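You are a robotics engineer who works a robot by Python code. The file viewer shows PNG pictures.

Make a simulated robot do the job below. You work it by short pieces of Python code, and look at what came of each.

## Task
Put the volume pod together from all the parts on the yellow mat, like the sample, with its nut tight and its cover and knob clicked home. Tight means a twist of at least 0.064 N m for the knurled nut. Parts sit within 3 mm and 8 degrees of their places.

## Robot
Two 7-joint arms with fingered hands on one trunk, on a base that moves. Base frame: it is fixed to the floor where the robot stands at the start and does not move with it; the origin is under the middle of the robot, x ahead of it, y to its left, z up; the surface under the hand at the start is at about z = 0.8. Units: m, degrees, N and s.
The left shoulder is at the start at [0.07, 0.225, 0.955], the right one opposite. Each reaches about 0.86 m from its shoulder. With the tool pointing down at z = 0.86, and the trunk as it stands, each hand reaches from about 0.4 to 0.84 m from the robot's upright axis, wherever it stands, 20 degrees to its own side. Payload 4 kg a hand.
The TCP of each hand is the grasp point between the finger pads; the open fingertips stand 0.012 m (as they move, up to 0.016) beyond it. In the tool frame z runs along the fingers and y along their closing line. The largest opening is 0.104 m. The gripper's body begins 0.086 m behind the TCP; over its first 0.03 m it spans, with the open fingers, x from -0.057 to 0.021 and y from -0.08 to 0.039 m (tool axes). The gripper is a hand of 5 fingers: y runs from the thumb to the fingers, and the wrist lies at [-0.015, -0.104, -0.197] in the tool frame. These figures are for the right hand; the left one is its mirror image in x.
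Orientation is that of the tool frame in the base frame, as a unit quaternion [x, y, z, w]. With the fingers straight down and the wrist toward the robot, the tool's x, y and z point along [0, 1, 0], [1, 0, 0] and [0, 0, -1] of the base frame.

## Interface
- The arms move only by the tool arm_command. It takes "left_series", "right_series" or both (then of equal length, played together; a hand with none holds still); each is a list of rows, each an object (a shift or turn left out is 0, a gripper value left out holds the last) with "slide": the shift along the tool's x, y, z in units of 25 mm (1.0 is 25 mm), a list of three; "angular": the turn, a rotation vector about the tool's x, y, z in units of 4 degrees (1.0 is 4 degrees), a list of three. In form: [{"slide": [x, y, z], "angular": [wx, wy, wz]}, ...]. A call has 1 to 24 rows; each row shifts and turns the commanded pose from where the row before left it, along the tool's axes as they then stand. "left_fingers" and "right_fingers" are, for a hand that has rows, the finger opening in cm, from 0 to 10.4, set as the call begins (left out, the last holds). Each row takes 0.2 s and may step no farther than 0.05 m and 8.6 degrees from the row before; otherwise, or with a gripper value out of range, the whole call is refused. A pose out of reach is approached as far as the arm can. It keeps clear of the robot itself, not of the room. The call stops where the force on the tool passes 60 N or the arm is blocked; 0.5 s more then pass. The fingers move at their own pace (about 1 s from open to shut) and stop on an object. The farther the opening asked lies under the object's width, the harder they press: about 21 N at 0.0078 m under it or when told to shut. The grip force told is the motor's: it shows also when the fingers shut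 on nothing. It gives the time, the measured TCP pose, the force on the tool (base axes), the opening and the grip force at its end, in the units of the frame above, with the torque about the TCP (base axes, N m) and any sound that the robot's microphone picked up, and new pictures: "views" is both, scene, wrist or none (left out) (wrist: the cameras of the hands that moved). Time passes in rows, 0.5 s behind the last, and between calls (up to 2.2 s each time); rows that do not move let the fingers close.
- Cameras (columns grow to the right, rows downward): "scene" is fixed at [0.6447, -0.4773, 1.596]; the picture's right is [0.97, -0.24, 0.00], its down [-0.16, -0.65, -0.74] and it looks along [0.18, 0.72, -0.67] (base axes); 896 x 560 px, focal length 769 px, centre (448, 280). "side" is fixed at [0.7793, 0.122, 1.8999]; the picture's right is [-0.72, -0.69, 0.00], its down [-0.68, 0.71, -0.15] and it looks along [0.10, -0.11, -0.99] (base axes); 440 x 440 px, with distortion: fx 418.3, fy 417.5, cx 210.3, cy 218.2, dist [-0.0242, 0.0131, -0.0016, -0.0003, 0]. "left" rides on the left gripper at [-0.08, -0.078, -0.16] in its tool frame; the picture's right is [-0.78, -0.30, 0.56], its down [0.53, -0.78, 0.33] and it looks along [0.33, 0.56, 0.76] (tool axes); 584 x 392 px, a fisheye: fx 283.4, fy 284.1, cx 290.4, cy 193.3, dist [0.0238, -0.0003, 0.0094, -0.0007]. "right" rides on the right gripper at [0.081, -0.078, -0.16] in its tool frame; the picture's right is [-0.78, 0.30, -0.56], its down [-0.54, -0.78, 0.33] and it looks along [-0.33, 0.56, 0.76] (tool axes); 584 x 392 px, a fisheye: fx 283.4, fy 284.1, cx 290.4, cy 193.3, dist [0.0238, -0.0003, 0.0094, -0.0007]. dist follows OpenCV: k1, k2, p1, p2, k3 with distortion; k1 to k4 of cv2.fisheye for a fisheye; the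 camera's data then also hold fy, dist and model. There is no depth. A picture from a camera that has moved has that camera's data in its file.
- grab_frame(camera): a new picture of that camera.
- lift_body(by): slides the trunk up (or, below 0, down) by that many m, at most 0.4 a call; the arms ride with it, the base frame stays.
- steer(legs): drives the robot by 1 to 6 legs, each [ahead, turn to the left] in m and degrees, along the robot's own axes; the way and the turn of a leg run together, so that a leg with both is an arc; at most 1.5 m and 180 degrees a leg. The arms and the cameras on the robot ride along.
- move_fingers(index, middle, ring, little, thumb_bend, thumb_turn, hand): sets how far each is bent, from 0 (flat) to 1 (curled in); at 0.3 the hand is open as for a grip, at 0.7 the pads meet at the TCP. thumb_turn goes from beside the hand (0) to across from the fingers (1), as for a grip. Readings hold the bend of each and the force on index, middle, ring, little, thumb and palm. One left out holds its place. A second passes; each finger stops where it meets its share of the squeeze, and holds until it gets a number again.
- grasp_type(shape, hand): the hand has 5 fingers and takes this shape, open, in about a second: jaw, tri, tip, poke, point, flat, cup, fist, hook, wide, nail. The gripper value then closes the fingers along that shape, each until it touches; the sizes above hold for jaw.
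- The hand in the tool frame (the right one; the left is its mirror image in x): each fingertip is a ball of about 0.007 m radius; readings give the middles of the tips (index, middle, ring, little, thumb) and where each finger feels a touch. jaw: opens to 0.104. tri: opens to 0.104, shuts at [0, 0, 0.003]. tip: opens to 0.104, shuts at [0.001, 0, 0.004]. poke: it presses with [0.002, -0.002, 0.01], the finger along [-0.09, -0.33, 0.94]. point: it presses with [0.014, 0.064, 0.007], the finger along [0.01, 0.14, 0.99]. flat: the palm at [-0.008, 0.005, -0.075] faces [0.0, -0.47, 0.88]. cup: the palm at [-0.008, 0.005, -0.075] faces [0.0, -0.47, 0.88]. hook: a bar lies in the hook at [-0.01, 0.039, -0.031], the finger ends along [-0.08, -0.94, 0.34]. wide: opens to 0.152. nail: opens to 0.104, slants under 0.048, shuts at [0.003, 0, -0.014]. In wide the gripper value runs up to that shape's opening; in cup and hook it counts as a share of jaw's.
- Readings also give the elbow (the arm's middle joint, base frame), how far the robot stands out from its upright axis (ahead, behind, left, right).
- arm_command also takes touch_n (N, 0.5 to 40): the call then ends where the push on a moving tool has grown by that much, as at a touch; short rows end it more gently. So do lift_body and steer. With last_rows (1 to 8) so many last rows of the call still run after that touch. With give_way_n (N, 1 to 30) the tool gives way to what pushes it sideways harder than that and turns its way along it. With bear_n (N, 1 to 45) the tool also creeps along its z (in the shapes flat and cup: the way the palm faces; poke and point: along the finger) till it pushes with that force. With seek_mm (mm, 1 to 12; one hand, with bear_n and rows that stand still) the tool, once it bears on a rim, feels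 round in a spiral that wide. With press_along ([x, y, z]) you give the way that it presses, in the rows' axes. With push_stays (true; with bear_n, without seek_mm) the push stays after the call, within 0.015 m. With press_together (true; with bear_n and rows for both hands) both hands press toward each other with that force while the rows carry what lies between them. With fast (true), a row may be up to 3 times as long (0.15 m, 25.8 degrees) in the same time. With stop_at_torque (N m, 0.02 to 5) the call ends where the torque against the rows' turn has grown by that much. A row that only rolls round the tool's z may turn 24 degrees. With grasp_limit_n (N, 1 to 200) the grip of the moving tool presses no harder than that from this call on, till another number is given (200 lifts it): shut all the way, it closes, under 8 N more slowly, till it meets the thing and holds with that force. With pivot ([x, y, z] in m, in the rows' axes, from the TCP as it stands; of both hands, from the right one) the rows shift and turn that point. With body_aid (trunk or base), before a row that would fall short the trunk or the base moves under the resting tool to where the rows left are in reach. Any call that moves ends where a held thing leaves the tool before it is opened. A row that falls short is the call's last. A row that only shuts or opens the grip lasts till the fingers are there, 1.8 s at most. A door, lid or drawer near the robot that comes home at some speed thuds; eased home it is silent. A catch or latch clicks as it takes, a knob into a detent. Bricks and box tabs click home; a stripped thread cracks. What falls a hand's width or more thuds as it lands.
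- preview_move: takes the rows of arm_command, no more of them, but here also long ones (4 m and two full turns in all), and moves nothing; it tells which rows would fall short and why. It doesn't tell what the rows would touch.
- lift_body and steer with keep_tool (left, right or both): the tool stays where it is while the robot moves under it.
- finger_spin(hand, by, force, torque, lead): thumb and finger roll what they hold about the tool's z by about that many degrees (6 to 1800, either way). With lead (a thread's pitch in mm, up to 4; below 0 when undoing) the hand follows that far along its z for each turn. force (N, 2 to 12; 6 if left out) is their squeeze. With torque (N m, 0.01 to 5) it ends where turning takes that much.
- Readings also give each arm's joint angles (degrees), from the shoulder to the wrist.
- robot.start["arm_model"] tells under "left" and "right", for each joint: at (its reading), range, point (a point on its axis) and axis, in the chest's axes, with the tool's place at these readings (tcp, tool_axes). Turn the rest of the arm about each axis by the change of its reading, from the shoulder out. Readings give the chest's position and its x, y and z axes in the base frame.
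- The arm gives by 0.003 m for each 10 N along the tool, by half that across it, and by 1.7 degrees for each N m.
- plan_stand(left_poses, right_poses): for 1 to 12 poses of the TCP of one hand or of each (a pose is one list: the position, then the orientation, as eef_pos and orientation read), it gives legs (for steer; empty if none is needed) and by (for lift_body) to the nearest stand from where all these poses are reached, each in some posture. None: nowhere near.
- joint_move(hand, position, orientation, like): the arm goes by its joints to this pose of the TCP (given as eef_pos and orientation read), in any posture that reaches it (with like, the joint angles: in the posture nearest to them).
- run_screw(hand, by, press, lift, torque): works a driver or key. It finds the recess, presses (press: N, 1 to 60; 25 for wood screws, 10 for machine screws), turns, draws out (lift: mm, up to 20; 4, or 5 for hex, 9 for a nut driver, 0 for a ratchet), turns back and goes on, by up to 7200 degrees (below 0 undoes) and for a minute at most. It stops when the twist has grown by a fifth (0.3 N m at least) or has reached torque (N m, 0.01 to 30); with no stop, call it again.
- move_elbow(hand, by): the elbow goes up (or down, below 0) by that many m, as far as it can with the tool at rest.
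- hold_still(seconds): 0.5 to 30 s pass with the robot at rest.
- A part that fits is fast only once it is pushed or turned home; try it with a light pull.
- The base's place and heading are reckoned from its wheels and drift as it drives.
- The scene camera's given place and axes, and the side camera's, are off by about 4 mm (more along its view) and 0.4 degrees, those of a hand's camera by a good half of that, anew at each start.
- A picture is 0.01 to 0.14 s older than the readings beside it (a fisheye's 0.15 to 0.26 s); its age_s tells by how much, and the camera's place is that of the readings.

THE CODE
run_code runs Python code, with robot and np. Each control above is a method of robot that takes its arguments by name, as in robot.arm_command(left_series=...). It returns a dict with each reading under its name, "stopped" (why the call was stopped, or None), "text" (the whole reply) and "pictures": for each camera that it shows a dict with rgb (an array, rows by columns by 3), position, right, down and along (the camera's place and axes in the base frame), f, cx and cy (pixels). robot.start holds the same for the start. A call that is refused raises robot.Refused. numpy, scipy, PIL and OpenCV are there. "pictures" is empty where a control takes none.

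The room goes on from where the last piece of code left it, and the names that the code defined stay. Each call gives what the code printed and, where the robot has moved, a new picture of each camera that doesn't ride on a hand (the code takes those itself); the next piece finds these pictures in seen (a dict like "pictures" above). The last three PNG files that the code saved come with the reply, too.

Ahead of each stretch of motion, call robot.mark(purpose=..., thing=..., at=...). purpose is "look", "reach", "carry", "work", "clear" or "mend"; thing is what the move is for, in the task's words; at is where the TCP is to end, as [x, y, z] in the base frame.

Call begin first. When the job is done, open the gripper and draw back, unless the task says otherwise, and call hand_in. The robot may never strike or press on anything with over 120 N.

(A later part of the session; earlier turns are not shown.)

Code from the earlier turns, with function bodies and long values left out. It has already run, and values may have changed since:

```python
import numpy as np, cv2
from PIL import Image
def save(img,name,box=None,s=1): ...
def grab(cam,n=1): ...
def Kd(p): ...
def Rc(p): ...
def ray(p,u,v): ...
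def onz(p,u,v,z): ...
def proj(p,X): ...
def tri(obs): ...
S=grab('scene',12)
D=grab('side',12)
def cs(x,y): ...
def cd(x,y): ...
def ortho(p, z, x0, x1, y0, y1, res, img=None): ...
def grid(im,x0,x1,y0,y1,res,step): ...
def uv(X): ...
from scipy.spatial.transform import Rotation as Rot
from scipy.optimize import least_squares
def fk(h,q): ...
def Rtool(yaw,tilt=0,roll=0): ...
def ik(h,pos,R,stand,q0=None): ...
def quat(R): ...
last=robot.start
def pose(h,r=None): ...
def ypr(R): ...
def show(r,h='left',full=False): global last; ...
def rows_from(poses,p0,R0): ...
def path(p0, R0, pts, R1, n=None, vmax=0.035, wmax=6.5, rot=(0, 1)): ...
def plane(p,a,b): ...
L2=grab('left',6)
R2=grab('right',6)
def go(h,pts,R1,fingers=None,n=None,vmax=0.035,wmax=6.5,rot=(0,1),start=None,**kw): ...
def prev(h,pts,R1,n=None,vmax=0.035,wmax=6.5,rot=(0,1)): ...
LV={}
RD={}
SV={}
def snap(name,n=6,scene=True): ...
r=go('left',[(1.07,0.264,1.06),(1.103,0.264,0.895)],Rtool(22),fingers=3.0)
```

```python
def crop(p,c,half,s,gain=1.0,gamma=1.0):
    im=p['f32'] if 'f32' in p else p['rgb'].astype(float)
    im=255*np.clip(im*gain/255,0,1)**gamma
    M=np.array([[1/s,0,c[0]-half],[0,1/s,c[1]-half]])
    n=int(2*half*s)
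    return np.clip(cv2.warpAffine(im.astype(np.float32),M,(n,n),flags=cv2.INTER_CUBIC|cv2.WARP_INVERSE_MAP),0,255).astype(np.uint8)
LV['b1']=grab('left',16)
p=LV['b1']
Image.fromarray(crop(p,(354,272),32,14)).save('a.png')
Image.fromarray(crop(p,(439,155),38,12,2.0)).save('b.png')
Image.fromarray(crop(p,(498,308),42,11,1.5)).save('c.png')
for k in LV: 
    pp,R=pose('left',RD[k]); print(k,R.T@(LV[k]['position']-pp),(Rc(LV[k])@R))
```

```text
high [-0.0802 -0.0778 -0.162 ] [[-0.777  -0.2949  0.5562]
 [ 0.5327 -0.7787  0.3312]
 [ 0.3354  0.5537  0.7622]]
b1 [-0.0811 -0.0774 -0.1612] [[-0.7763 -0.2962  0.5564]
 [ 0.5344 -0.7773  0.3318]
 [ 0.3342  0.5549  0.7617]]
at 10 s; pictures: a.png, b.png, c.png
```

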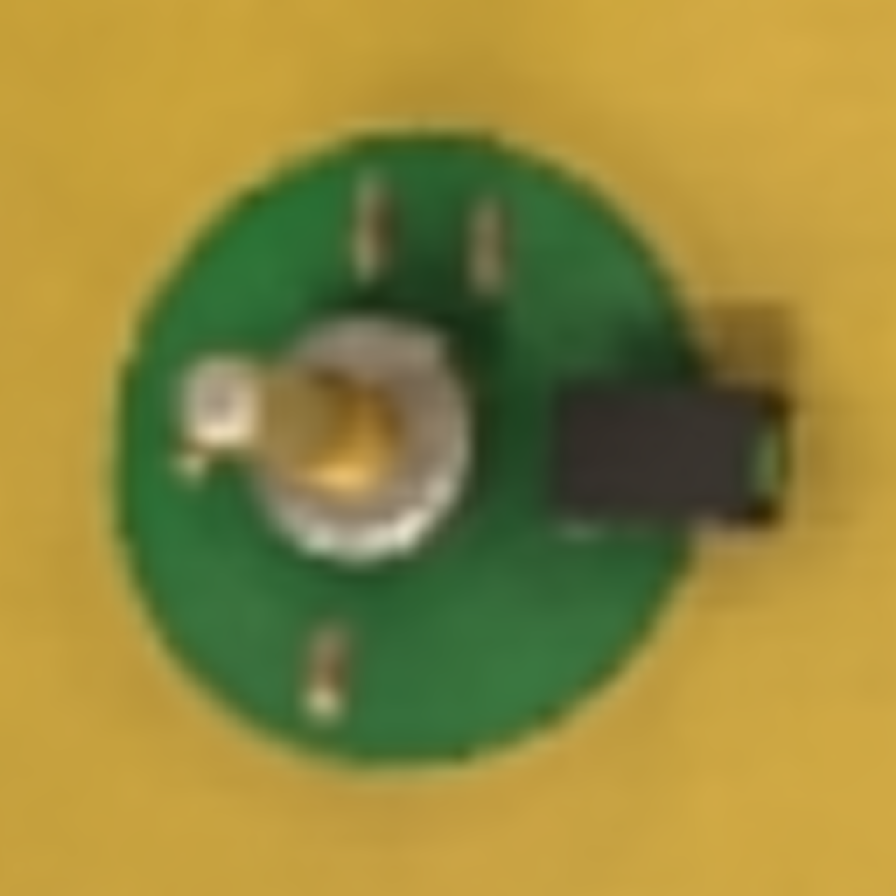

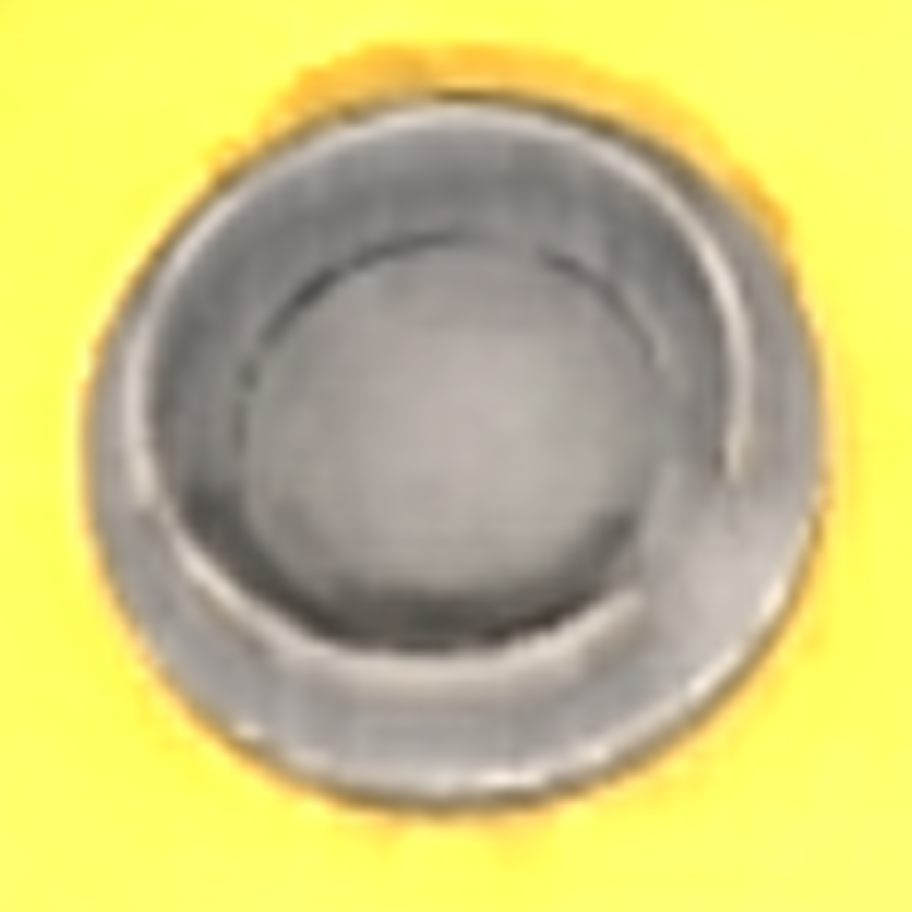

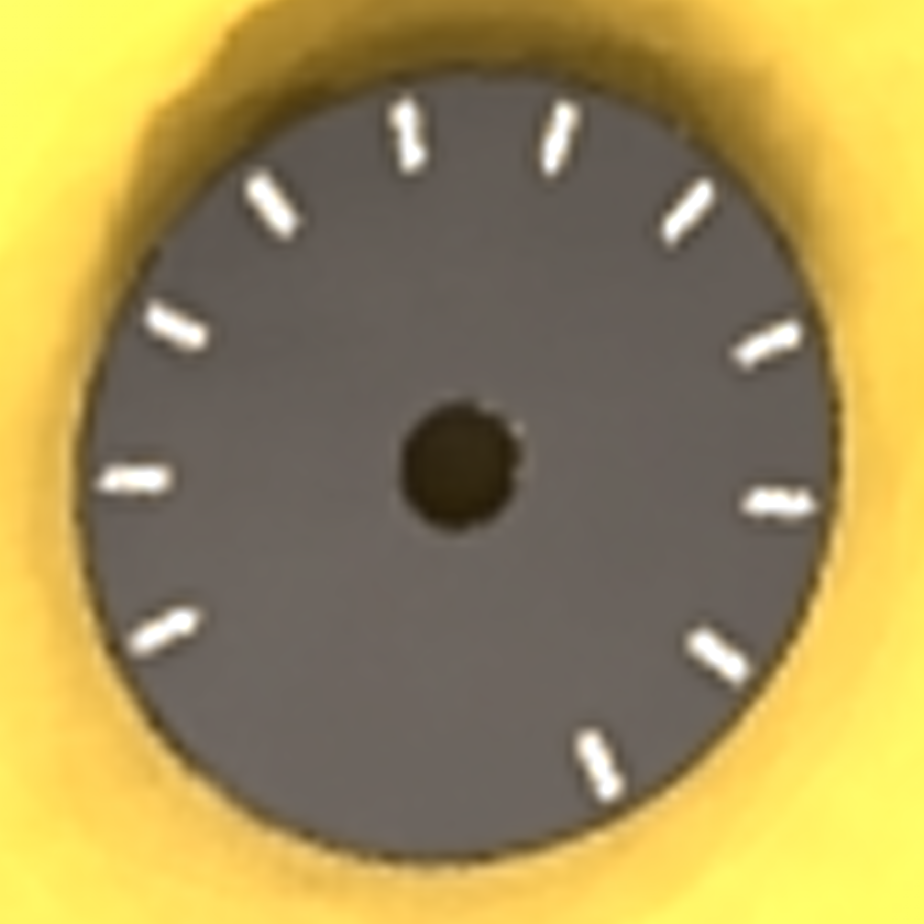

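```python
from scipy.ndimage import map_coordinates, gaussian_filter1d
def rays(p,uvs):
    K,d=Kd(p); pt=np.array(uvs,float).reshape(-1,1,2)
    x=(cv2.fisheye.undistortPoints(pt,K,d) if p.get('model')=='fisheye' else cv2.undistortPoints(pt,K,d)).reshape(-1,2)
    r=np.c_[x,np.ones(len(x))]@Rc(p); return r/np.linalg.norm(r,axis=1)[:,None]
def onzs(p,uvs,z):
    r=rays(p,uvs); o=np.array(p['position']); return o+r*((z-o[2])/r[:,2])[:,None]
def blob(p,c,rad=3,dark=False):
    g=p['f32'].mean(2); c=np.array(c,float)
    for it in range(4):
        yy,xx=np.mgrid[-rad:rad+.01:.25,-rad:rad+.01:.25]; m=xx**2+yy**2<=rad**2
        v=map_coordinates(g,[yy[m]+c[1],xx[m]+c[0]],order=1)
        if dark: v=-v
        w=np.clip(v-(np.percentile(v,30)*.65+v.max()*.35),0,None)
        c=c+np.array([(w*xx[m]).sum(),(w*yy[m]).sum()])/w.sum()
    return c
def edges(p,c,rad,feat,angs=None,span=0.003,sign=0):
    # subpixel edge points of a level circle; feat maps rgb->scalar
    g=feat(p['f32']); out=[]
    for a in (np.arange(0,360,6) if angs is None else angs):
        d=np.array([np.cos(np.radians(a)),np.sin(np.radians(a)),0]); t=np.linspace(-span,span,61)
        q=proj(p,np.array(c)+np.outer(rad+t,d))
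        if q.min()<1 or q[:,0].max()>g.shape[1]-2 or q[:,1].max()>g.shape[0]-2: continue
        v=map_coordinates(g,[q[:,1],q[:,0]],order=1); px=np.linalg.norm(q[-1]-q[0])/60
        dv=gaussian_filter1d(v,max(1,0.5/px),order=1,mode='nearest'); dv=np.abs(dv) if sign==0 else dv*sign
        i=np.argmax(dv)
        if 3<i<57:
            w=np.clip(dv-0.6*dv[i],0,None); lo=i;hi=i
            while lo>0 and w[lo-1]>0: lo-=1
            while hi<60 and w[hi+1]>0: hi+=1
            out.append((w[lo:hi+1,None]*q[lo:hi+1]).sum(0)/w[lo:hi+1].sum())
    return np.array(out)
def fitc(p,pts,z,c0,rad=None):
    X=onzs(p,pts,z)[:,:2]
    f=lambda x:(np.linalg.norm(X-x[:2],axis=1)-(x[2] if rad is None else rad))*1000
    s=least_squares(f,[c0[0],c0[1],rad or np.linalg.norm(X-c0[:2],axis=1).mean()],loss='soft_l1',f_scale=0.2)
    return np.array([s.x[0],s.x[1],z]),s.x[2],np.median(np.abs(f(s.x)))
Fr=lambda im:im[...,0]; Fb=lambda im:im[...,2]; Fy=lambda im:im[...,0]-im[...,2]; Fg=lambda im:im.mean(2)
B1=LV['b1'];H=LV['high']
tk=[(165,631),(133,480),(176,326),(271,204),(408,135),(560,137),(688,209),(768,342),(779,502),(718,656),(598,766)]
tk=np.array([blob(B1,(498-42+x/11,308-42+y/11),4) for x,y in tk])
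T=onzs(B1,tk,0.805); cc,rr,e=fitc(B1,tk,0.805,T.mean(0)); print(cc,rr,e)
an=np.unwrap(np.arctan2(T[:,1]-cc[1],T[:,0]-cc[0])); print(np.degrees(an),np.degrees(an.mean())+180)
print('hole',onz(B1,*blob(B1,(498,308.3),8,True),0.805))
for p,n in((B1,'b1'),(H,'high')):
    c=np.array([1.103,0.265,0.795])
    for it in range(2):
        e_=edges(p,c,0.022,Fr,np.arange(-70,236,6),0.004,1); c,rr,e=fitc(p,e_,0.795,c)
    print(n,'board',c,rr,e)
    c=np.array([1.055,0.135,0.805])
    for it in range(2):
        e_=edges(p,c,0.028,Fr,None,0.004,1); c,rr,e=fitc(p,e_,0.805,c)
    print(n,'cover',c,rr,e)
save(H['rgb'],'a.png',(360,90,560,290),5)
```

```text
[1.0488 0.1338 0.805 ] 0.024574184121136315 0.06462204024555718
[ 111.0439   84.1749   57.2635   30.4576    3.483   -23.508   -50.7647  -78.0162 -105.2312 -132.3338 -159.3152] 156.1139735111081
hole [1.0487 0.1341 0.805 ]
b1 board [1.1024 0.2663 0.795 ] 0.01972895385498419 1.141706379618775
b1 cover [1.0541 0.1345 0.805 ] 0.028999861679016862 1.4574770594421096
high board [1.0977 0.265  0.795 ] 0.02225713386311852 0.14687867739581265
high cover [1.0503 0.1348 0.805 ] 0.02923467887283345 0.27902043663060455
at 10 s; pictures: a.png
```

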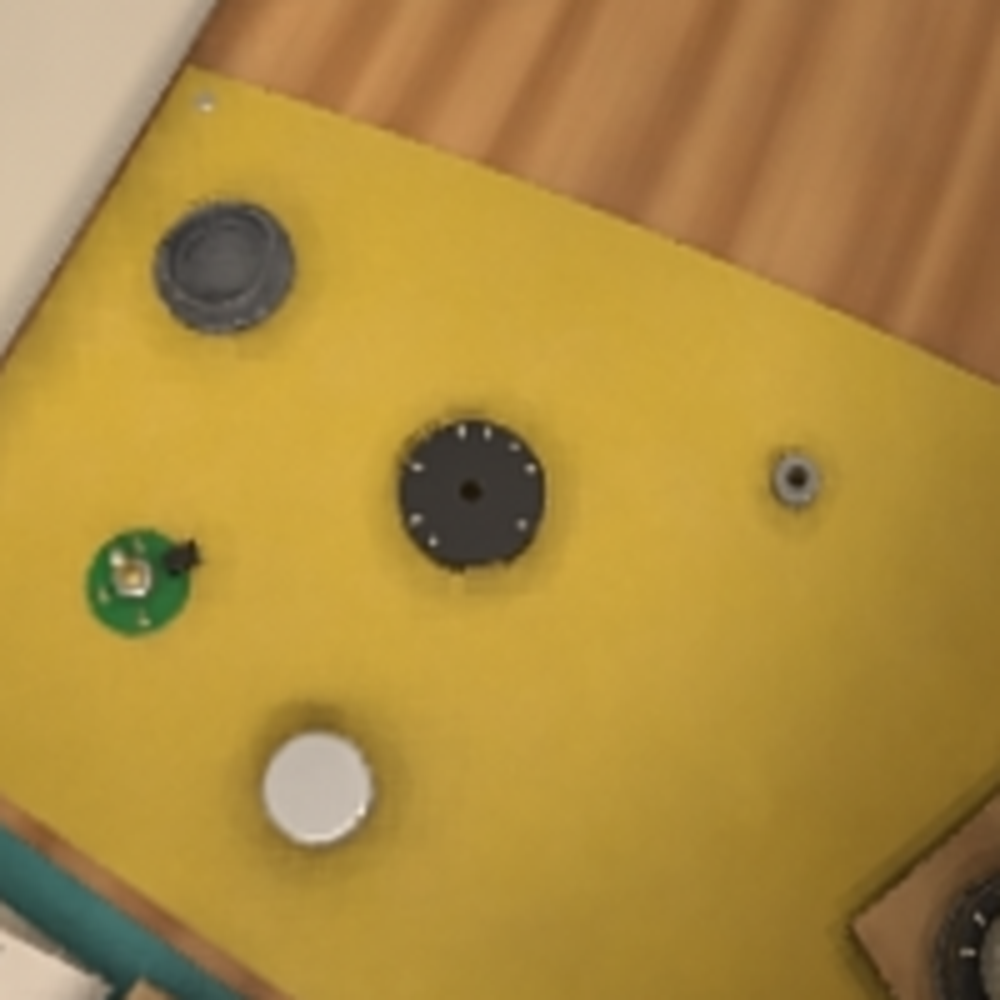

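```python
def circ(p,c,rad,feat,angs=None,sign=1,span=0.003,its=3,fix=False):
    c=np.array(c,float); rr=rad
    for it in range(its):
        e_=edges(p,c,rad,feat,angs,span,sign); c,rr,e=fitc(p,e_,c[2],c,rad if fix else None)
    return c,rr,e,e_
OBS=[]  # (kind, view name, object, points)
views={'b1':B1,'high':H,'S':S,'D':D}
init={'b1':dict(board=onz(B1,351.3,272.3,0.796),cover=(1.0488,0.134,0.805)),
      'high':dict(board=(1.0977,0.265,0.796),cover=(1.0503,0.1348,0.805),knob=onz(H,360+318/5-.5,90+787/5-.5,0.816)),
      'S':dict(board=(1.0919,0.2616,0.796),cover=(1.0441,0.1321,0.8064)),
      'D':dict(board=(1.0919,0.2616,0.796),cover=(1.0441,0.1321,0.8064))}
for n,p in views.items():
    c,rr,e,pts=circ(p,init[n]['board'],0.022,Fr,np.arange(-66,232,6) if n!='S' else np.r_[np.arange(-60,20,6),np.arange(85,232,6)]); print(n,'board',c,rr,e); OBS.append(('circ',n,'board',pts))
    az=np.degrees(np.arctan2(*(np.array(init[n]['cover'])-p['position'])[1::-1]))
    c,rr,e,pts=circ(p,init[n]['cover'],0.028,Fr,None if n=='b1' else az+np.arange(-80,81,6),span=0.0025); print(n,'cover',c,rr,e)
    if n=='b1': OBS.append(('circ',n,'cover',pts))
pt={}
pt['b1']=dict(screw=blob(B1,(455,83),5) ,hole=blob(B1,(498,308.3),8,True))
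def blobf(p,c,rad,feat):
    q=dict(p); q['f32']=feat(p['f32'])[...,None]; return blob(q,c,rad)
pt['b1']['screw']=blobf(B1,(455,83),6,Fb)
pt['high']=dict(screw=blobf(H,(360+204/5-.5,90+101/5-.5),4,Fb),hole=blob(H,(360+470/5-.5,90+490/5-.5),3.5,True),nuthole=blob(H,(360+796/5-.5,90+477/5-.5),2.8,True),knob=blobf(H,(360+318/5-.5,90+787/5-.5),16,Fb))
pt['S']=dict(screw=blobf(S,cs(1112,369),4,Fb),hole=blob(S,cs(500,437),4.5,True),nuthole=blob(S,cs(440,737),3.5,True),knob=np.array(cs(208,232)))
pt['D']=dict(screw=blobf(D,cd(110,15),3,Fb),hole=blob(D,cd(380,316),2.6,True),nuthole=blob(D,cd(611,258),2.2,True),knob=blobf(D,cd(320,547),11,Fb))
print(pt)
tkS=proj(S,np.c_[1.0441+0.0246*np.cos(an),0.1321+0.0246*np.sin(an),np.full(11,0.8064)])
tkS=np.array([blob(S,q,3) for q in tkS])
OBS+= [('ticks','b1','cover',tk),('ticks','S','cover',tkS)]
print(fitc(S,tkS,0.8064,np.array([1.044,.132])))
Image.fromarray(crop(B1,(296,245),45,10,1.8)).save('a.png')
Image.fromarray(crop(S,(618,302),20,20)).save('b.png')
```

```text
b1 board [1.0961 0.2655 0.796 ] 0.022506866424749205 0.09273010358245085
b1 cover [1.0492 0.134  0.805 ] 0.029259000995569814 0.09586709895495656
high board [1.0969 0.2648 0.796 ] 0.02225629077614897 0.13644780234079237
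high cover [1.05   0.1341 0.805 ] 0.028796396395719202 0.11254128720487866
S board [1.0917 0.2615 0.796 ] 0.02231558672972622 0.13381343357226141
S cover [1.0441 0.1309 0.8064] 0.028845524937996175 0.1867453412763946
D board [1.0919 0.262  0.796 ] 0.022319316042745212 0.2057823115773766
D cover [1.044  0.1314 0.8064] 0.028871663415278505 0.2657220789530311
{'b1': {'screw': array([455.1051,  83.1348]), 'hole': array([497.625 , 308.6244])}, 'high': {'screw': array([400.6741, 110.5477]), 'hole': array([453.5855, 187.7509]), 'nuthole': array([519.0136, 185.257 ]), 'knob': array([423.1589, 247.5056])}, 'S': {'screw': array([776.4487, 352.946 ]), 'hole': array([624.6049, 368.7684]), 'nuthole': array([609.4582, 444.0411]), 'knob': array([551.5, 317.5])}, 'D': {'screw': array([ 82.039 , 153.1345]), 'hole': array([135.5554, 212.7014]), 'nuthole': array([181.8928, 201.4713]), 'knob': array([123.8607, 259.3003])}}
(array([1.045 , 0.1338, 0.8064]), np.float64(0.02538121785022441), np.float64(0.2574583043594182))
at 10 s; pictures: a.png, b.png
```

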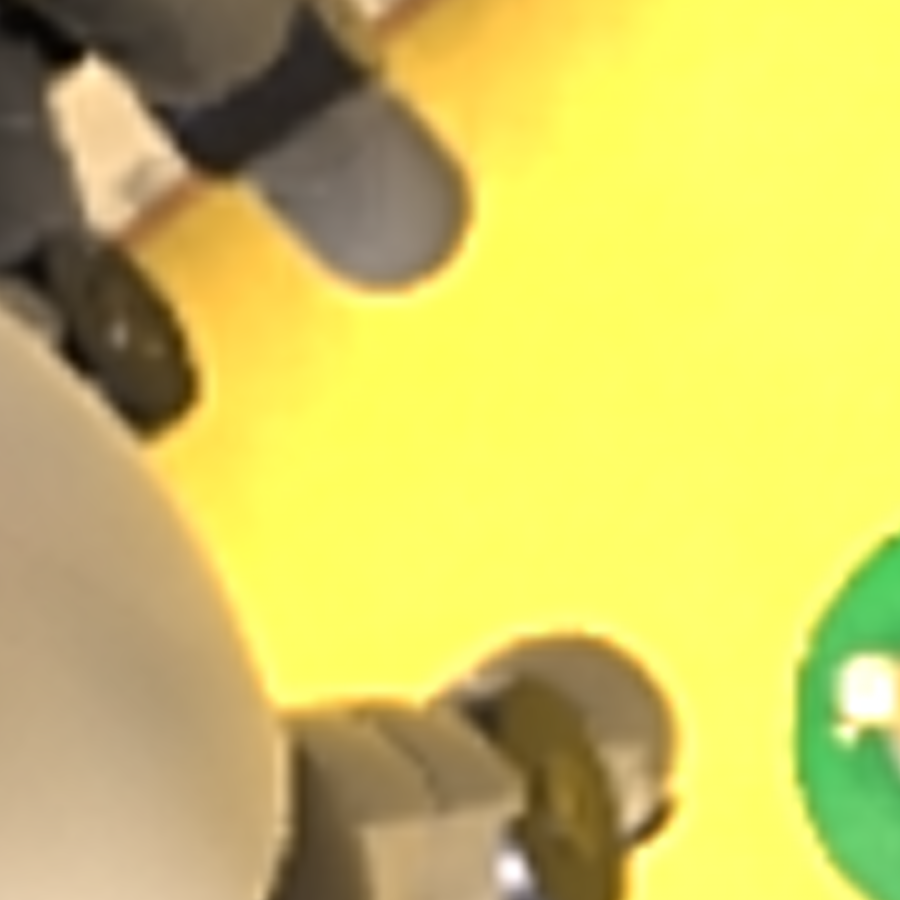

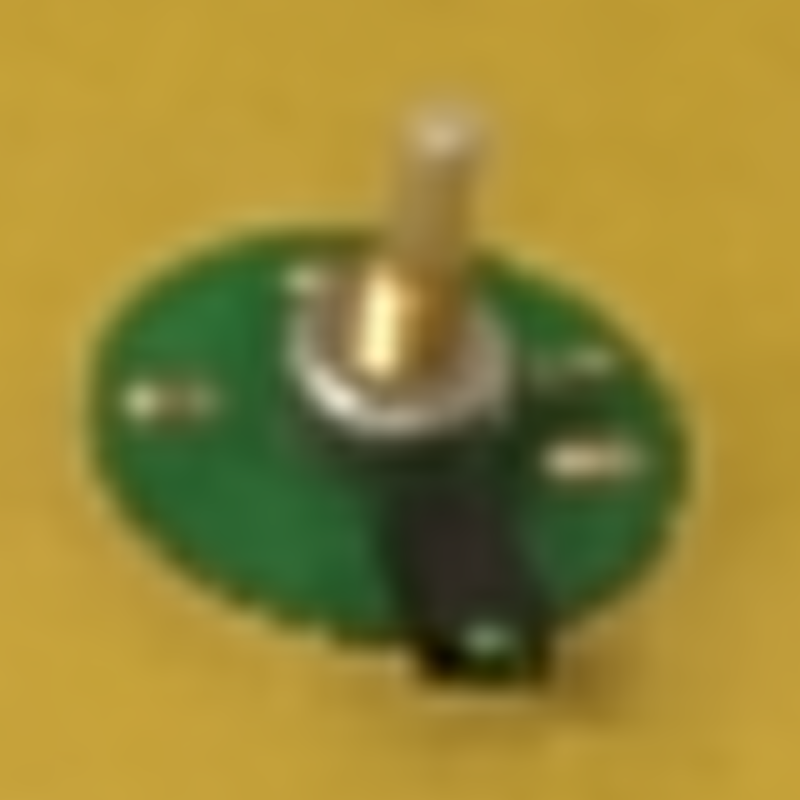

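```python
CT=np.array([-0.0806,-0.0776,-0.1616])
_M=np.mean([Rc(LV[k])@pose('left',RD[k])[1] for k in ('high','b1')],0); u_,_,v_=np.linalg.svd(_M); CR=u_@v_
def toolof(p):
    R=Rc(p).T@CR; return np.array(p['position'])-R@CT,R
def adj(p,x):
    q=dict(p); R=Rc(p); q['position']=np.array(p['position'])+R.T@x[:3]
    R2=Rot.from_rotvec(x[3:6]).as_matrix()@R; q['right'],q['down'],q['along']=R2; return q
for n in pt:
    for k,v in pt[n].items(): OBS.append(('pt',n,k,np.array(v)))
OBS+=[('pt','b1','shaft',np.array([354-32+222/14,272-32+402/14])),('pt','S','shaft',np.array([598+442/20,282+130/20])),
      ('pt','b1','pot',np.array([354-32+360/14,272-32+436/14])),('pt','S','pot',np.array([598+402/20,282+348/20]))]
OBS+=[('tip','b1',np.array(RD['b1']['left_fingertips'][0]),np.array([289.2,220.5])),('tip','b1',np.array(RD['b1']['left_fingertips'][4]),np.array([308.0,274.0]))]
PAR=dict(Lc=np.zeros(6),S=np.zeros(6),D=np.zeros(6),board=np.array([1.096,0.265,0.796,0.0223]),cover=np.array([1.049,0.134,0.805,0.029,0.0246,2.72]),screw=np.array([1.276,.119,.795]),nuthole=np.array([.982,.027,.803]),knob=np.array([.982,.241,.816]),hs=np.array([0.826,0.803]))
def cam(n,Pm):
    p=views[n]
    if n[0]=='S': return adj(p,Pm['S'])
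    if n=='D': return adj(p,Pm['D'])
    q=adj(p,Pm['Lc'])
    return adj(q,Pm['v_'+n]) if 'v_'+n in Pm else q
def resid(Pm,detail=False):
    out=[];C={n:cam(n,Pm) for n in views}
    for kind,n,o,pts in OBS:
        p=C[n]
        if kind=='circ':
            c=Pm[o]; X=onzs(p,pts,c[2]); sc=p['f']/np.linalg.norm(c[:3]-p['position']); d=(np.linalg.norm(X[:,:2]-c[:2],axis=1)-c[3])*sc
            e=(d-0.85*np.median(d))/0.6
        elif kind=='ticks':
            c=Pm[o]; a=c[5]+np.radians(-45-27*np.arange(11)); e=(proj(p,np.c_[c[0]+c[4]*np.cos(a),c[1]+c[4]*np.sin(a),np.full(11,c[2])])-pts).ravel()/(0.3 if n[0]!='S' else 0.9)
        elif kind=='tip':
            t,R=toolof(views[n]); q=adj(views[n],Pm['Lc']); e=(proj(q,t+R@o)[0]-pts)/0.6
        else:
            X={'hole':Pm['cover'][:3],'shaft':np.r_[Pm['board'][:2],Pm['hs'][0]],'pot':np.r_[Pm['board'][:2],Pm['hs'][1]]}.get(o)
            if X is None: X=Pm[o][:3]
            e=(proj(p,X)[0]-pts)/(0.35)
        if detail: print(kind,n,o if isinstance(o,str) else '',np.round(e,1) if len(e)<4 else np.round(np.sqrt(np.mean(e**2)),2))
        out.append(e)
    out+=[Pm['Lc']/np.r_[[.0015]*3,[.003]*3],Pm['S']/np.r_[[.008]*3,[.007]*3],Pm['D']/np.r_[[.008]*3,[.007]*3]]
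    out+=[Pm[k]/np.r_[[.0003]*3,[.0007]*3] for k in Pm if k.startswith('v_')]
    return np.concatenate(out)
def bundle(detail=True):
    keys=list(PAR); sz=np.cumsum([0]+[len(PAR[k]) for k in keys])
    un=lambda x:{k:x[sz[i]:sz[i+1]] for i,k in enumerate(keys)}
    s=least_squares(lambda x:resid(un(x)),np.concatenate([PAR[k] for k in keys]),loss='soft_l1',x_scale=0.001)
    PAR.update(un(s.x)); sd=un(np.sqrt(np.diag(np.linalg.pinv(s.jac.T@s.jac))))
    if detail: resid(PAR,True)
    for k in keys:
        if not k.startswith('v_'): print(k,PAR[k],'+-',sd[k])
PAR['v_b1']=np.zeros(6);PAR['v_high']=np.zeros(6)
bundle()
print(toolof(B1)[0],pose('left')[0])
```

```text
circ b1 board 0.27
circ b1 cover 0.51
circ high board 0.2
circ S board 0.3
circ D board 0.19
ticks b1 cover 0.6
ticks S cover 0.69
pt b1 screw [0.4 1.8]
pt b1 hole [ 0.5 -1. ]
pt high screw [-0.1 -0.7]
pt high hole [ 0.2 -0.4]
pt high nuthole [-0.  -0.1]
pt high knob [ 0.  -0.3]
pt S screw [ 0.3 -0.5]
pt S hole [-0.4 -0.7]
pt S nuthole [0.1 0. ]
pt S knob [-0.4  0.1]
pt D screw [-1.1 -0.3]
pt D hole [-0.4 -0. ]
pt D nuthole [0.1 0.3]
pt D knob [-0.3 -0.2]
pt b1 shaft [-0.6 -0.2]
pt S shaft [1. 1.]
pt b1 pot [-0.9 -0.1]
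pt S pot [0.1 0.8]
tip b1  [ 0.2 -1. ]
tip b1  [0.  1.9]
Lc [ 0.0006  0.0012 -0.0003 -0.0012 -0.0017 -0.0011] +- [0.0005 0.0007 0.0014 0.0022 0.0018 0.0028]
S [-0.0019 -0.0021 -0.0036  0.0001 -0.0026  0.0069] +- [0.004  0.0054 0.0055 0.0044 0.0036 0.0052]
D [-0.0014  0.0005 -0.0003 -0.0035  0.0022  0.0069] +- [0.0056 0.0058 0.0044 0.0052 0.005  0.0041]
board [1.0945 0.2634 0.7986 0.0224] +- [0.0008 0.001  0.0019 0.0007]
cover [1.0478 0.1338 0.8087 0.0291 0.0242 2.7209] +- [0.0009 0.0009 0.0018 0.0006 0.0002 0.0044]
screw [1.276  0.1209 0.795 ] +- [0.0017 0.0011 0.0026]
nuthole [0.9814 0.0264 0.804 ] +- [0.0012 0.0012 0.0024]
knob [0.9795 0.24   0.8193] +- [0.001  0.0011 0.0022]
hs [0.829  0.8069] +- [0.0019 0.002 ]
[1.104  0.2647 0.8952] [1.1034 0.2651 0.8956]
at 10 s; pictures: none, as the robot has not moved
```

```python
robot.mark(purpose='reach',thing='green board of the volume pod',at=[1.0945,0.2635,0.826])
r=go('left',[(1.0945,0.2635,0.875),(1.0945,0.2635,0.826)],Rtool(22),fingers=2.2,vmax=0.015)
print(r['left_fingertips'])
snap('b2',10); B2=LV['b2']; views['b2']=B2; PAR['v_b2']=np.zeros(6)
print(toolof(B2)[0],ypr(toolof(B2)[1]))
save(B2['rgb'],'a.png',None,2)
Image.fromarray(crop(B2,(305,250),45,10,1.3)).save('b.png')
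Image.fromarray(crop(SV['b2'],(618,292),30,14,1.3)).save('c.png')
```

```text
t 11.9 stop None | pos [1.0938 0.2618 0.8255] ypr [22.27 -0.16  0.03] F [0.0, 0.1, -0.2] M [-0.02, 0.0, 0.0] w 0.0206 grip 0.1 [0.0, 0.0, 0.0, 0.1, 0.0, 0.0]
   ["left joints allow a turn about the tool's z of: [210.0, -120.0]"]
[[-0.0013, 0.0174, 0.004], [0.0092, -0.0036, -0.0468], [0.0251, -0.0066, -0.0549], [0.0368, -0.0072, -0.0619], [0.0005, -0.0182, 0.0032]]
[1.0934 0.2627 0.8237] [22.31  0.06  0.09]
at 12 s; pictures: scene, side, a.png, b.png, c.png
```

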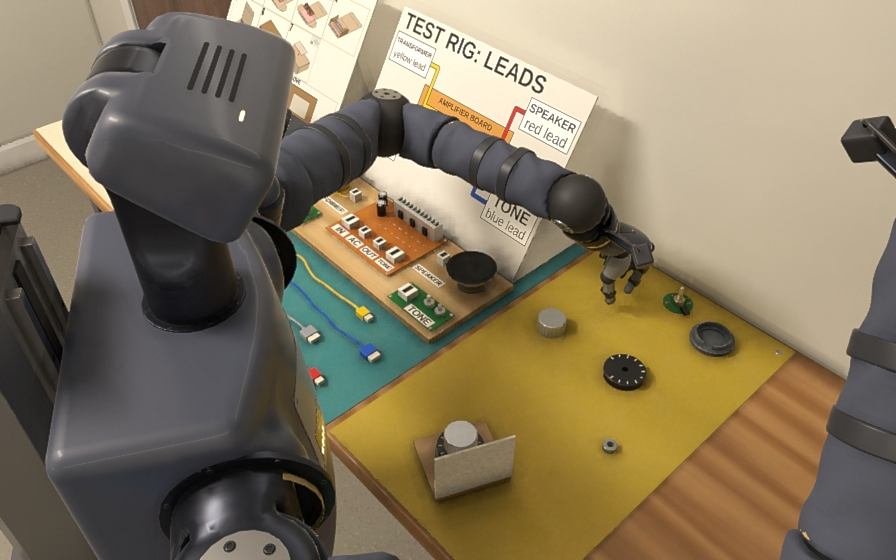

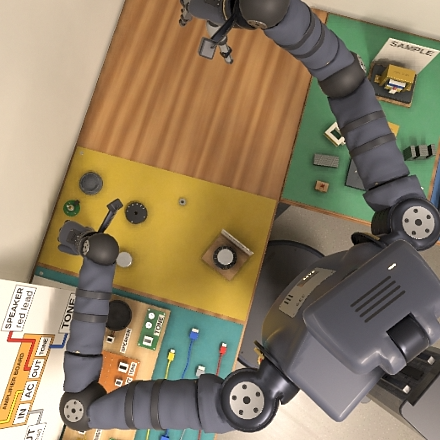

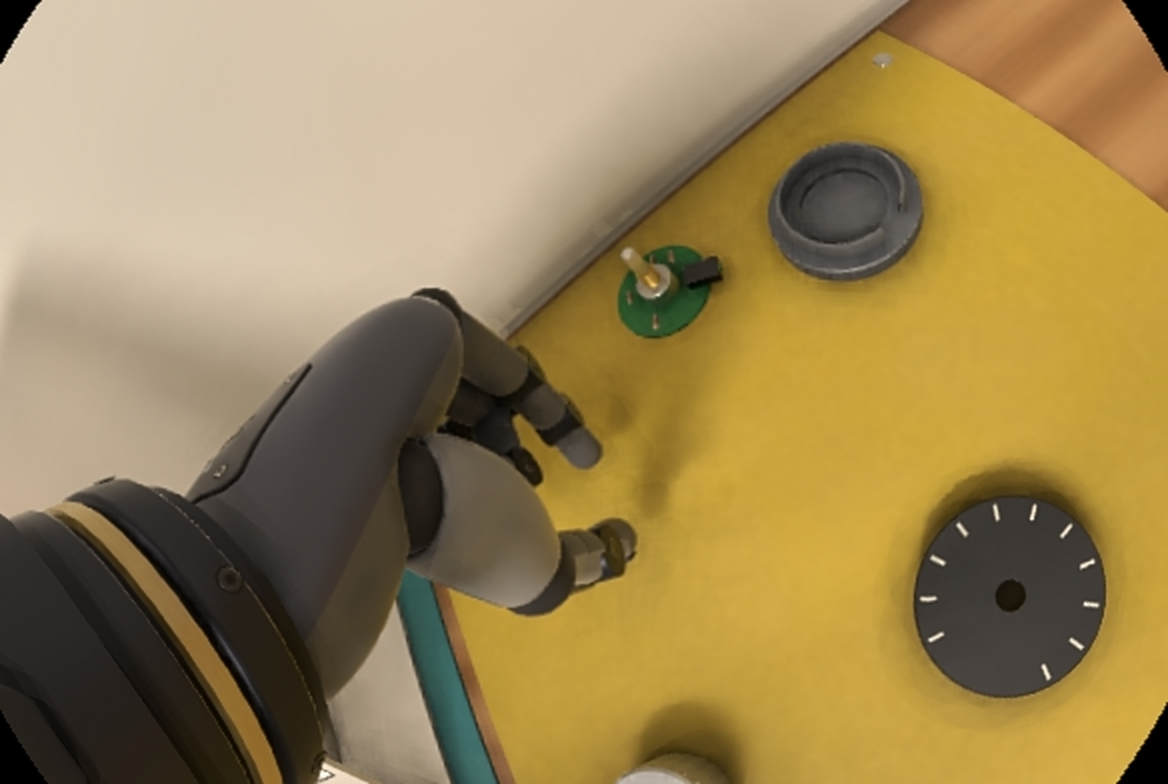

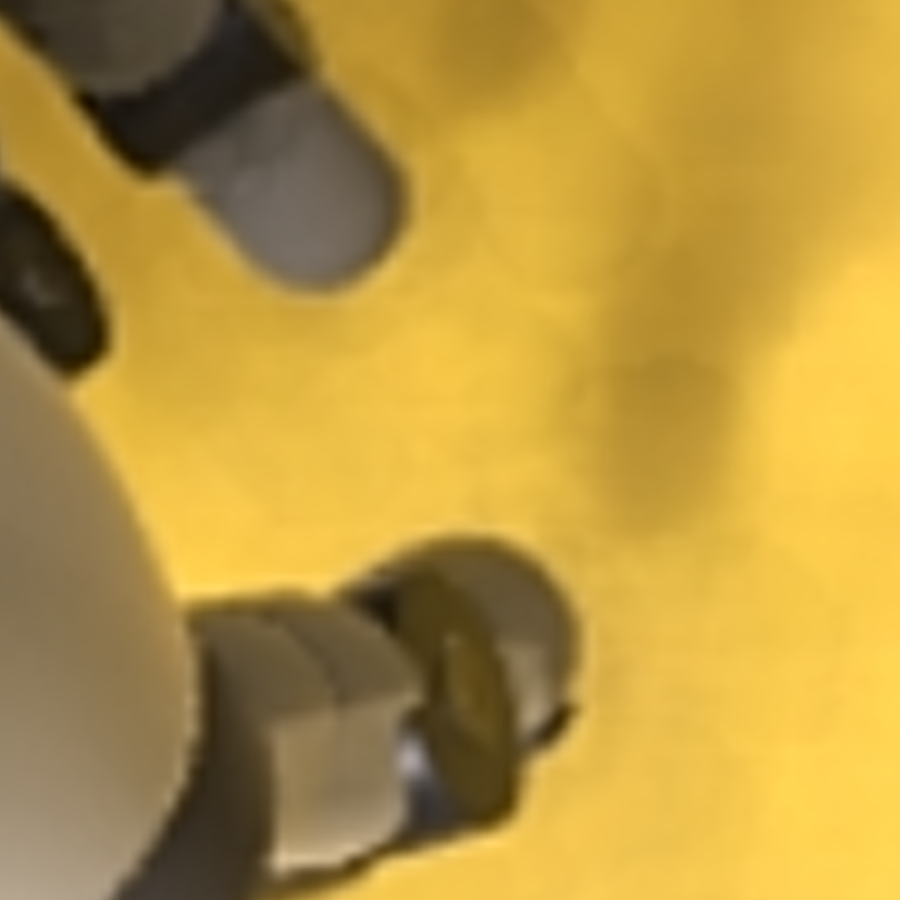

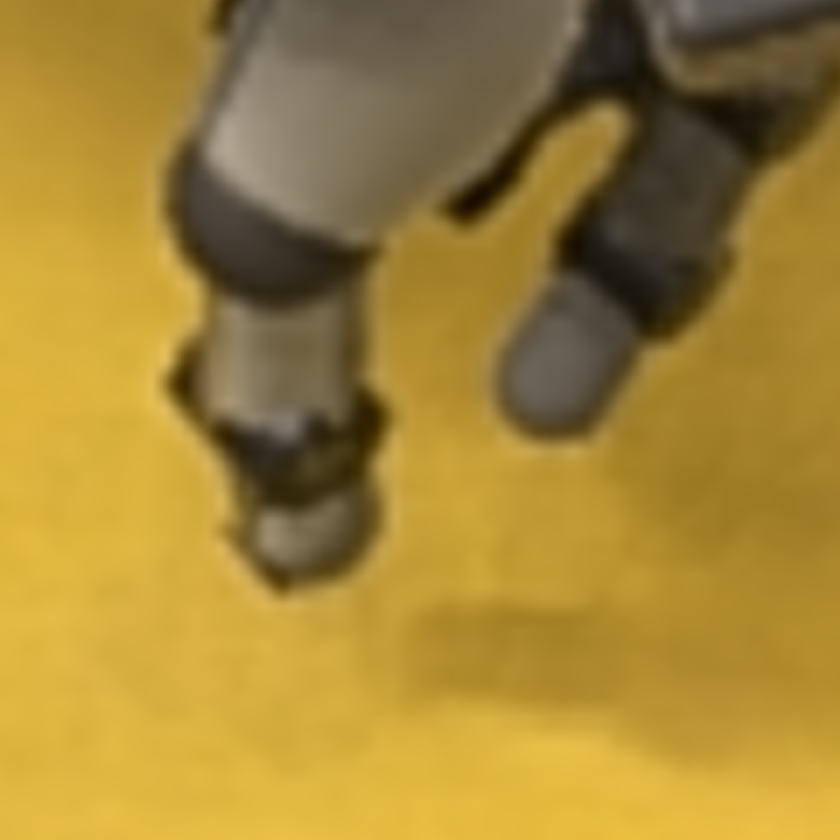

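```python
S2=SV['b2']; views['S2']=S2
b2=cam('b2',PAR); s2=cam('S2',PAR)
X,e=tri([(b2,627/2-.25,254/2-.25),(s2,683,287)]); print('shaft top',X,e,uv(X))
c0=np.r_[X[:2],0.7986]
for p in (b2,s2):
    c,rr,e,pts=circ(p,c0,0.0223,Fr,np.r_[np.arange(-60,10,6),np.arange(85,232,6)]); print(c,rr,e,uv(c))
print('cover',circ(b2,PAR['cover'][:3],0.029,Fr)[:3])
d=np.abs(S2['f32']/S2['f32'][380:420,660:700].mean((0,1))-S['f32']/S['f32'][380:420,660:700].mean((0,1))).mean(2)
save(np.clip(d*400,0,255).astype(np.uint8),'a.png',(400,230,820,520),2.5)
Image.fromarray(crop(B2,(335,143),36,12,1.2)).save('b.png')
Image.fromarray(crop(B2,(423,105),45,10,1.8)).save('c.png')
print(r['text'])
```

```text
shaft top [1.1871 0.2478 0.8247] [array([-1.33, -1.95]), array([-0.83,  0.95])] [ 1.166 -0.334  0.825]
[1.1818 0.2447 0.7986] 0.022155020713151025 0.1590933055888588 [ 1.16  -0.334  0.799]
[1.1836 0.2442 0.7986] 0.022494444371718075 0.2658731604978405 [ 1.161 -0.335  0.799]
cover (array([1.0477, 0.1346, 0.8087]), np.float64(0.028433163916445087), np.float64(0.13825812591783565))
time: 11.9
left_eef_pos: [1.0938, 0.2618, 0.8255]
left_orientation: [0.557, 0.83, -0.001, -0.001]
left_force: [0.0, 0.1, -0.2]
left_moment: [-0.02, 0.0, 0.0]
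left_gripper_width: 0.0206
left_finger_force: 0.1
left_shape: tip
left_bend: [0.62, 0.93, 0.95, 0.96, 0.62, 1.0]
left_finger forces: [0.0, 0.0, 0.0, 0.1, 0.0, 0.0]
left_fingertips: [[-0.0013, 0.0174, 0.004], [0.0092, -0.0036, -0.0468], [0.0251, -0.0066, -0.0549], [0.0368, -0.0072, -0.0619], [0.0005, -0.0182, 0.0032]]
left_joint angles: [74.5, 51.4, -81.0, 105.8, 43.8, -81.2, 78.7]
left_elbow: [0.7908, 0.4737, 1.025]
right_eef_pos: [1.1097, -0.2045, 1.1545]
right_orientation: [0.706, 0.709, 0.001, 0.0]
right_force: [0.1, 0.0, 1.0]
right_moment: [0.01, 0.01, -0.04]
right_gripper_width: 0.1037
right_finger_force: 0.0
right_shape: jaw
right_bend: [0.3, 0.3, 0.3, 0.3, 0.3, 0.97]
right_finger forces: [0.1, 0.0, 0.0, 0.0, 0.0, 0.0]
right_fingertips: [[0.0055, 0.0588, 0.0033], [-0.0107, 0.0594, 0.0043], [-0.0284, 0.0587, 0.0005], [-0.0428, 0.0567, -0.0184], [0.0009, -0.0589, 0.0015]]
right_joint angles: [90.9, 27.1, -37.0, 84.0, 50.8, -115.2, 32.4]
right_elbow: [0.8765, -0.3627, 1.1051]
left joints allow a turn about the tool's z of: [210.0, -120.0]
trunk travel left (down, up): [-0.582, 0.358]
robot x, y, heading: [0.509, 0.0012, -0.1]
stands out: [0.676, 0.27, 0.542, 0.444]
chest position: [0.5097, 0.0013, 1.085]
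chest axes: [[1.0, 0.0045, -0.0002], [-0.0045, 1.0, 0.0], [0.0002, 0.0, 1.0]]
at 12 s; pictures: a.png, b.png, c.png
```

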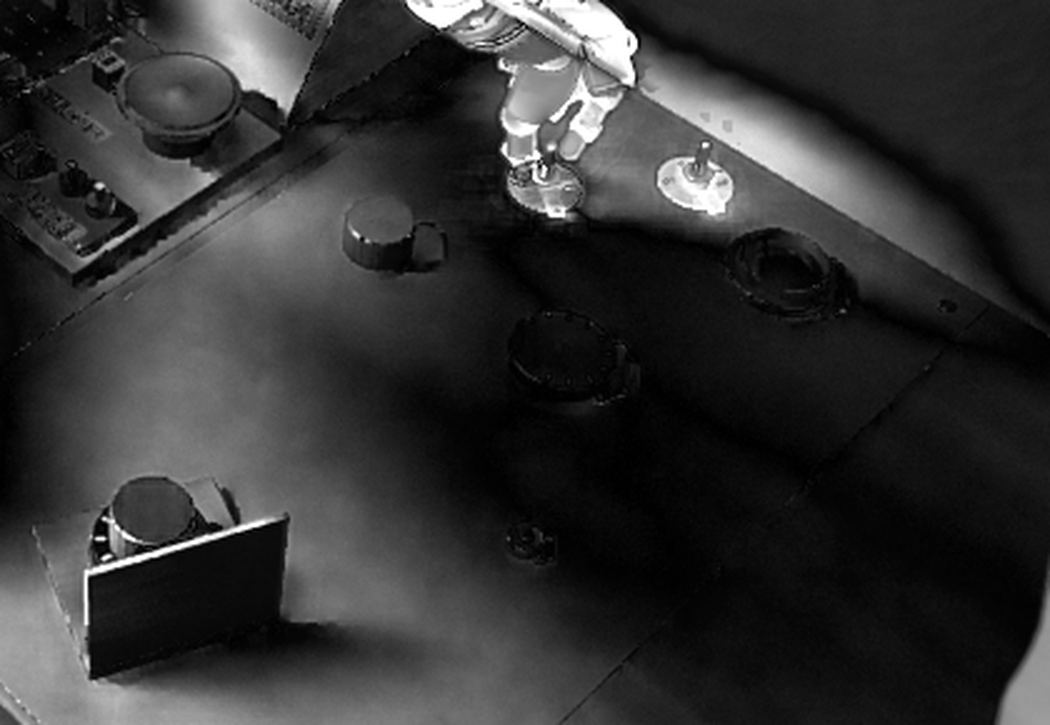

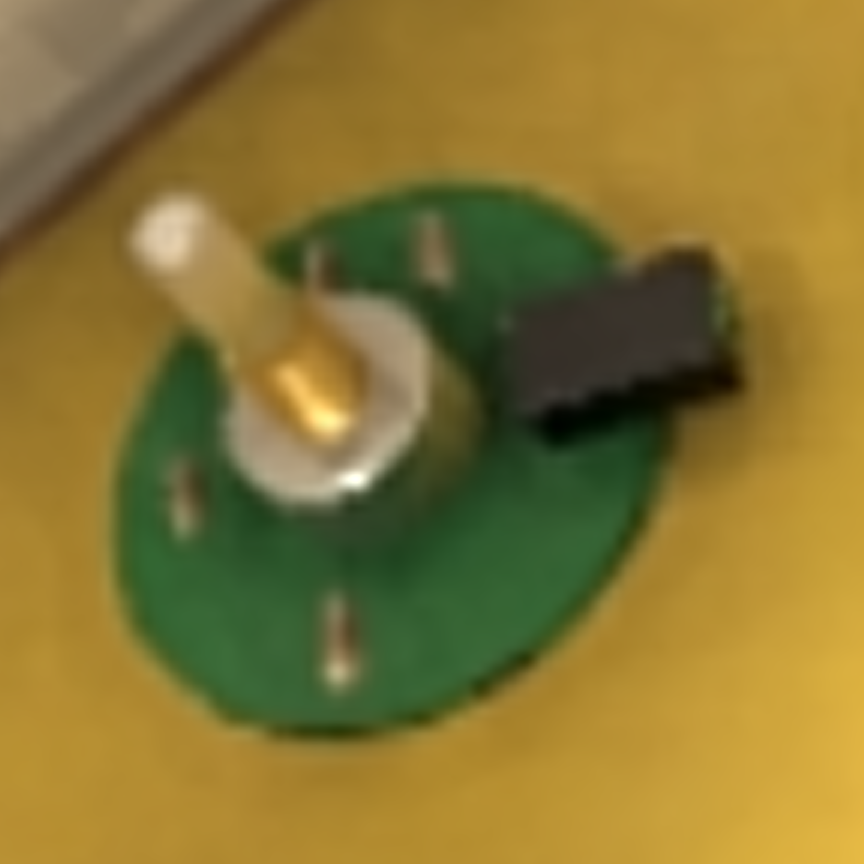

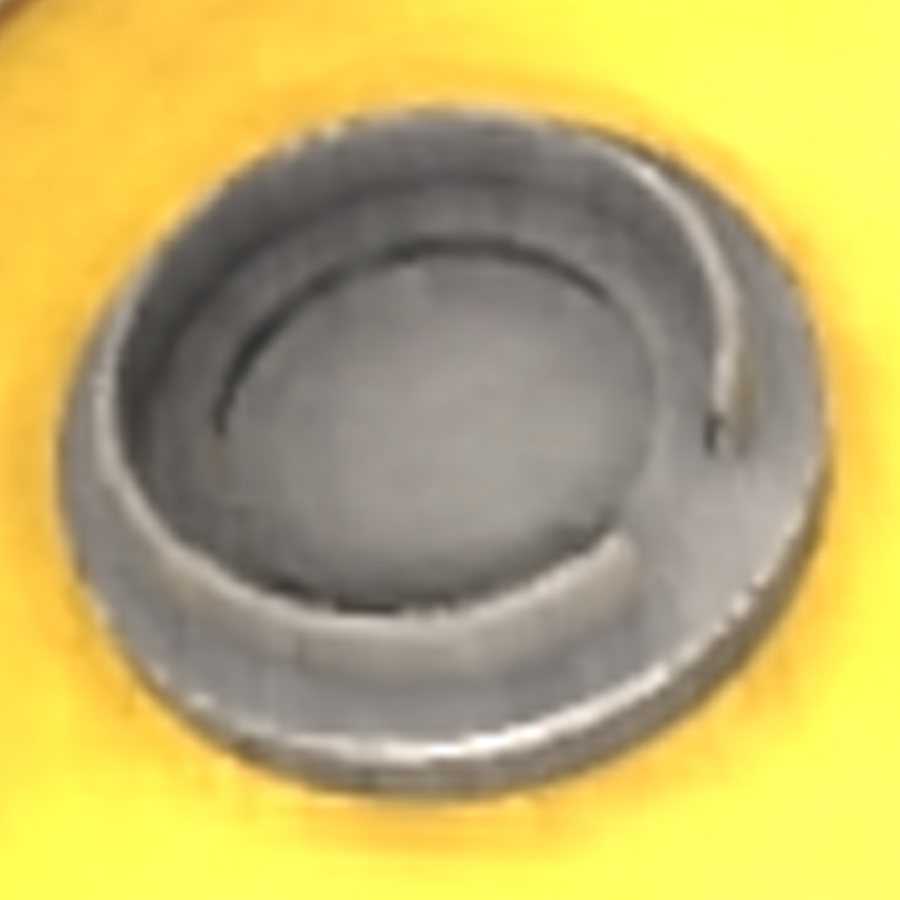

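```python
Image.fromarray(crop(B2,(305,118),40,11,1.3)).save('a.png')
Image.fromarray(crop(S2,(688,282),30,15,1.1)).save('b.png')
Image.fromarray(crop(S2,(615,255),60,8,1.5)).save('c.png')
for n,p,a in [('b2',b2,(510,340)),('b2',b2,(700,182)),('b2',b2,(880,27)),('b1',cam('b1',PAR),(585,403)),('b1',cam('b1',PAR),(905,135))]:
    print(n,uv(onz(p,a[0]/2-.25,a[1]/2-.25,0.796)))
```

```text
b2 [ 1.201 -0.258  0.796]
b2 [ 1.197 -0.379  0.796]
b2 [ 1.204 -0.504  0.796]
b1 [ 1.203 -0.256  0.796]
b1 [ 1.205 -0.503  0.796]
at 12 s; pictures: a.png, b.png, c.png
```

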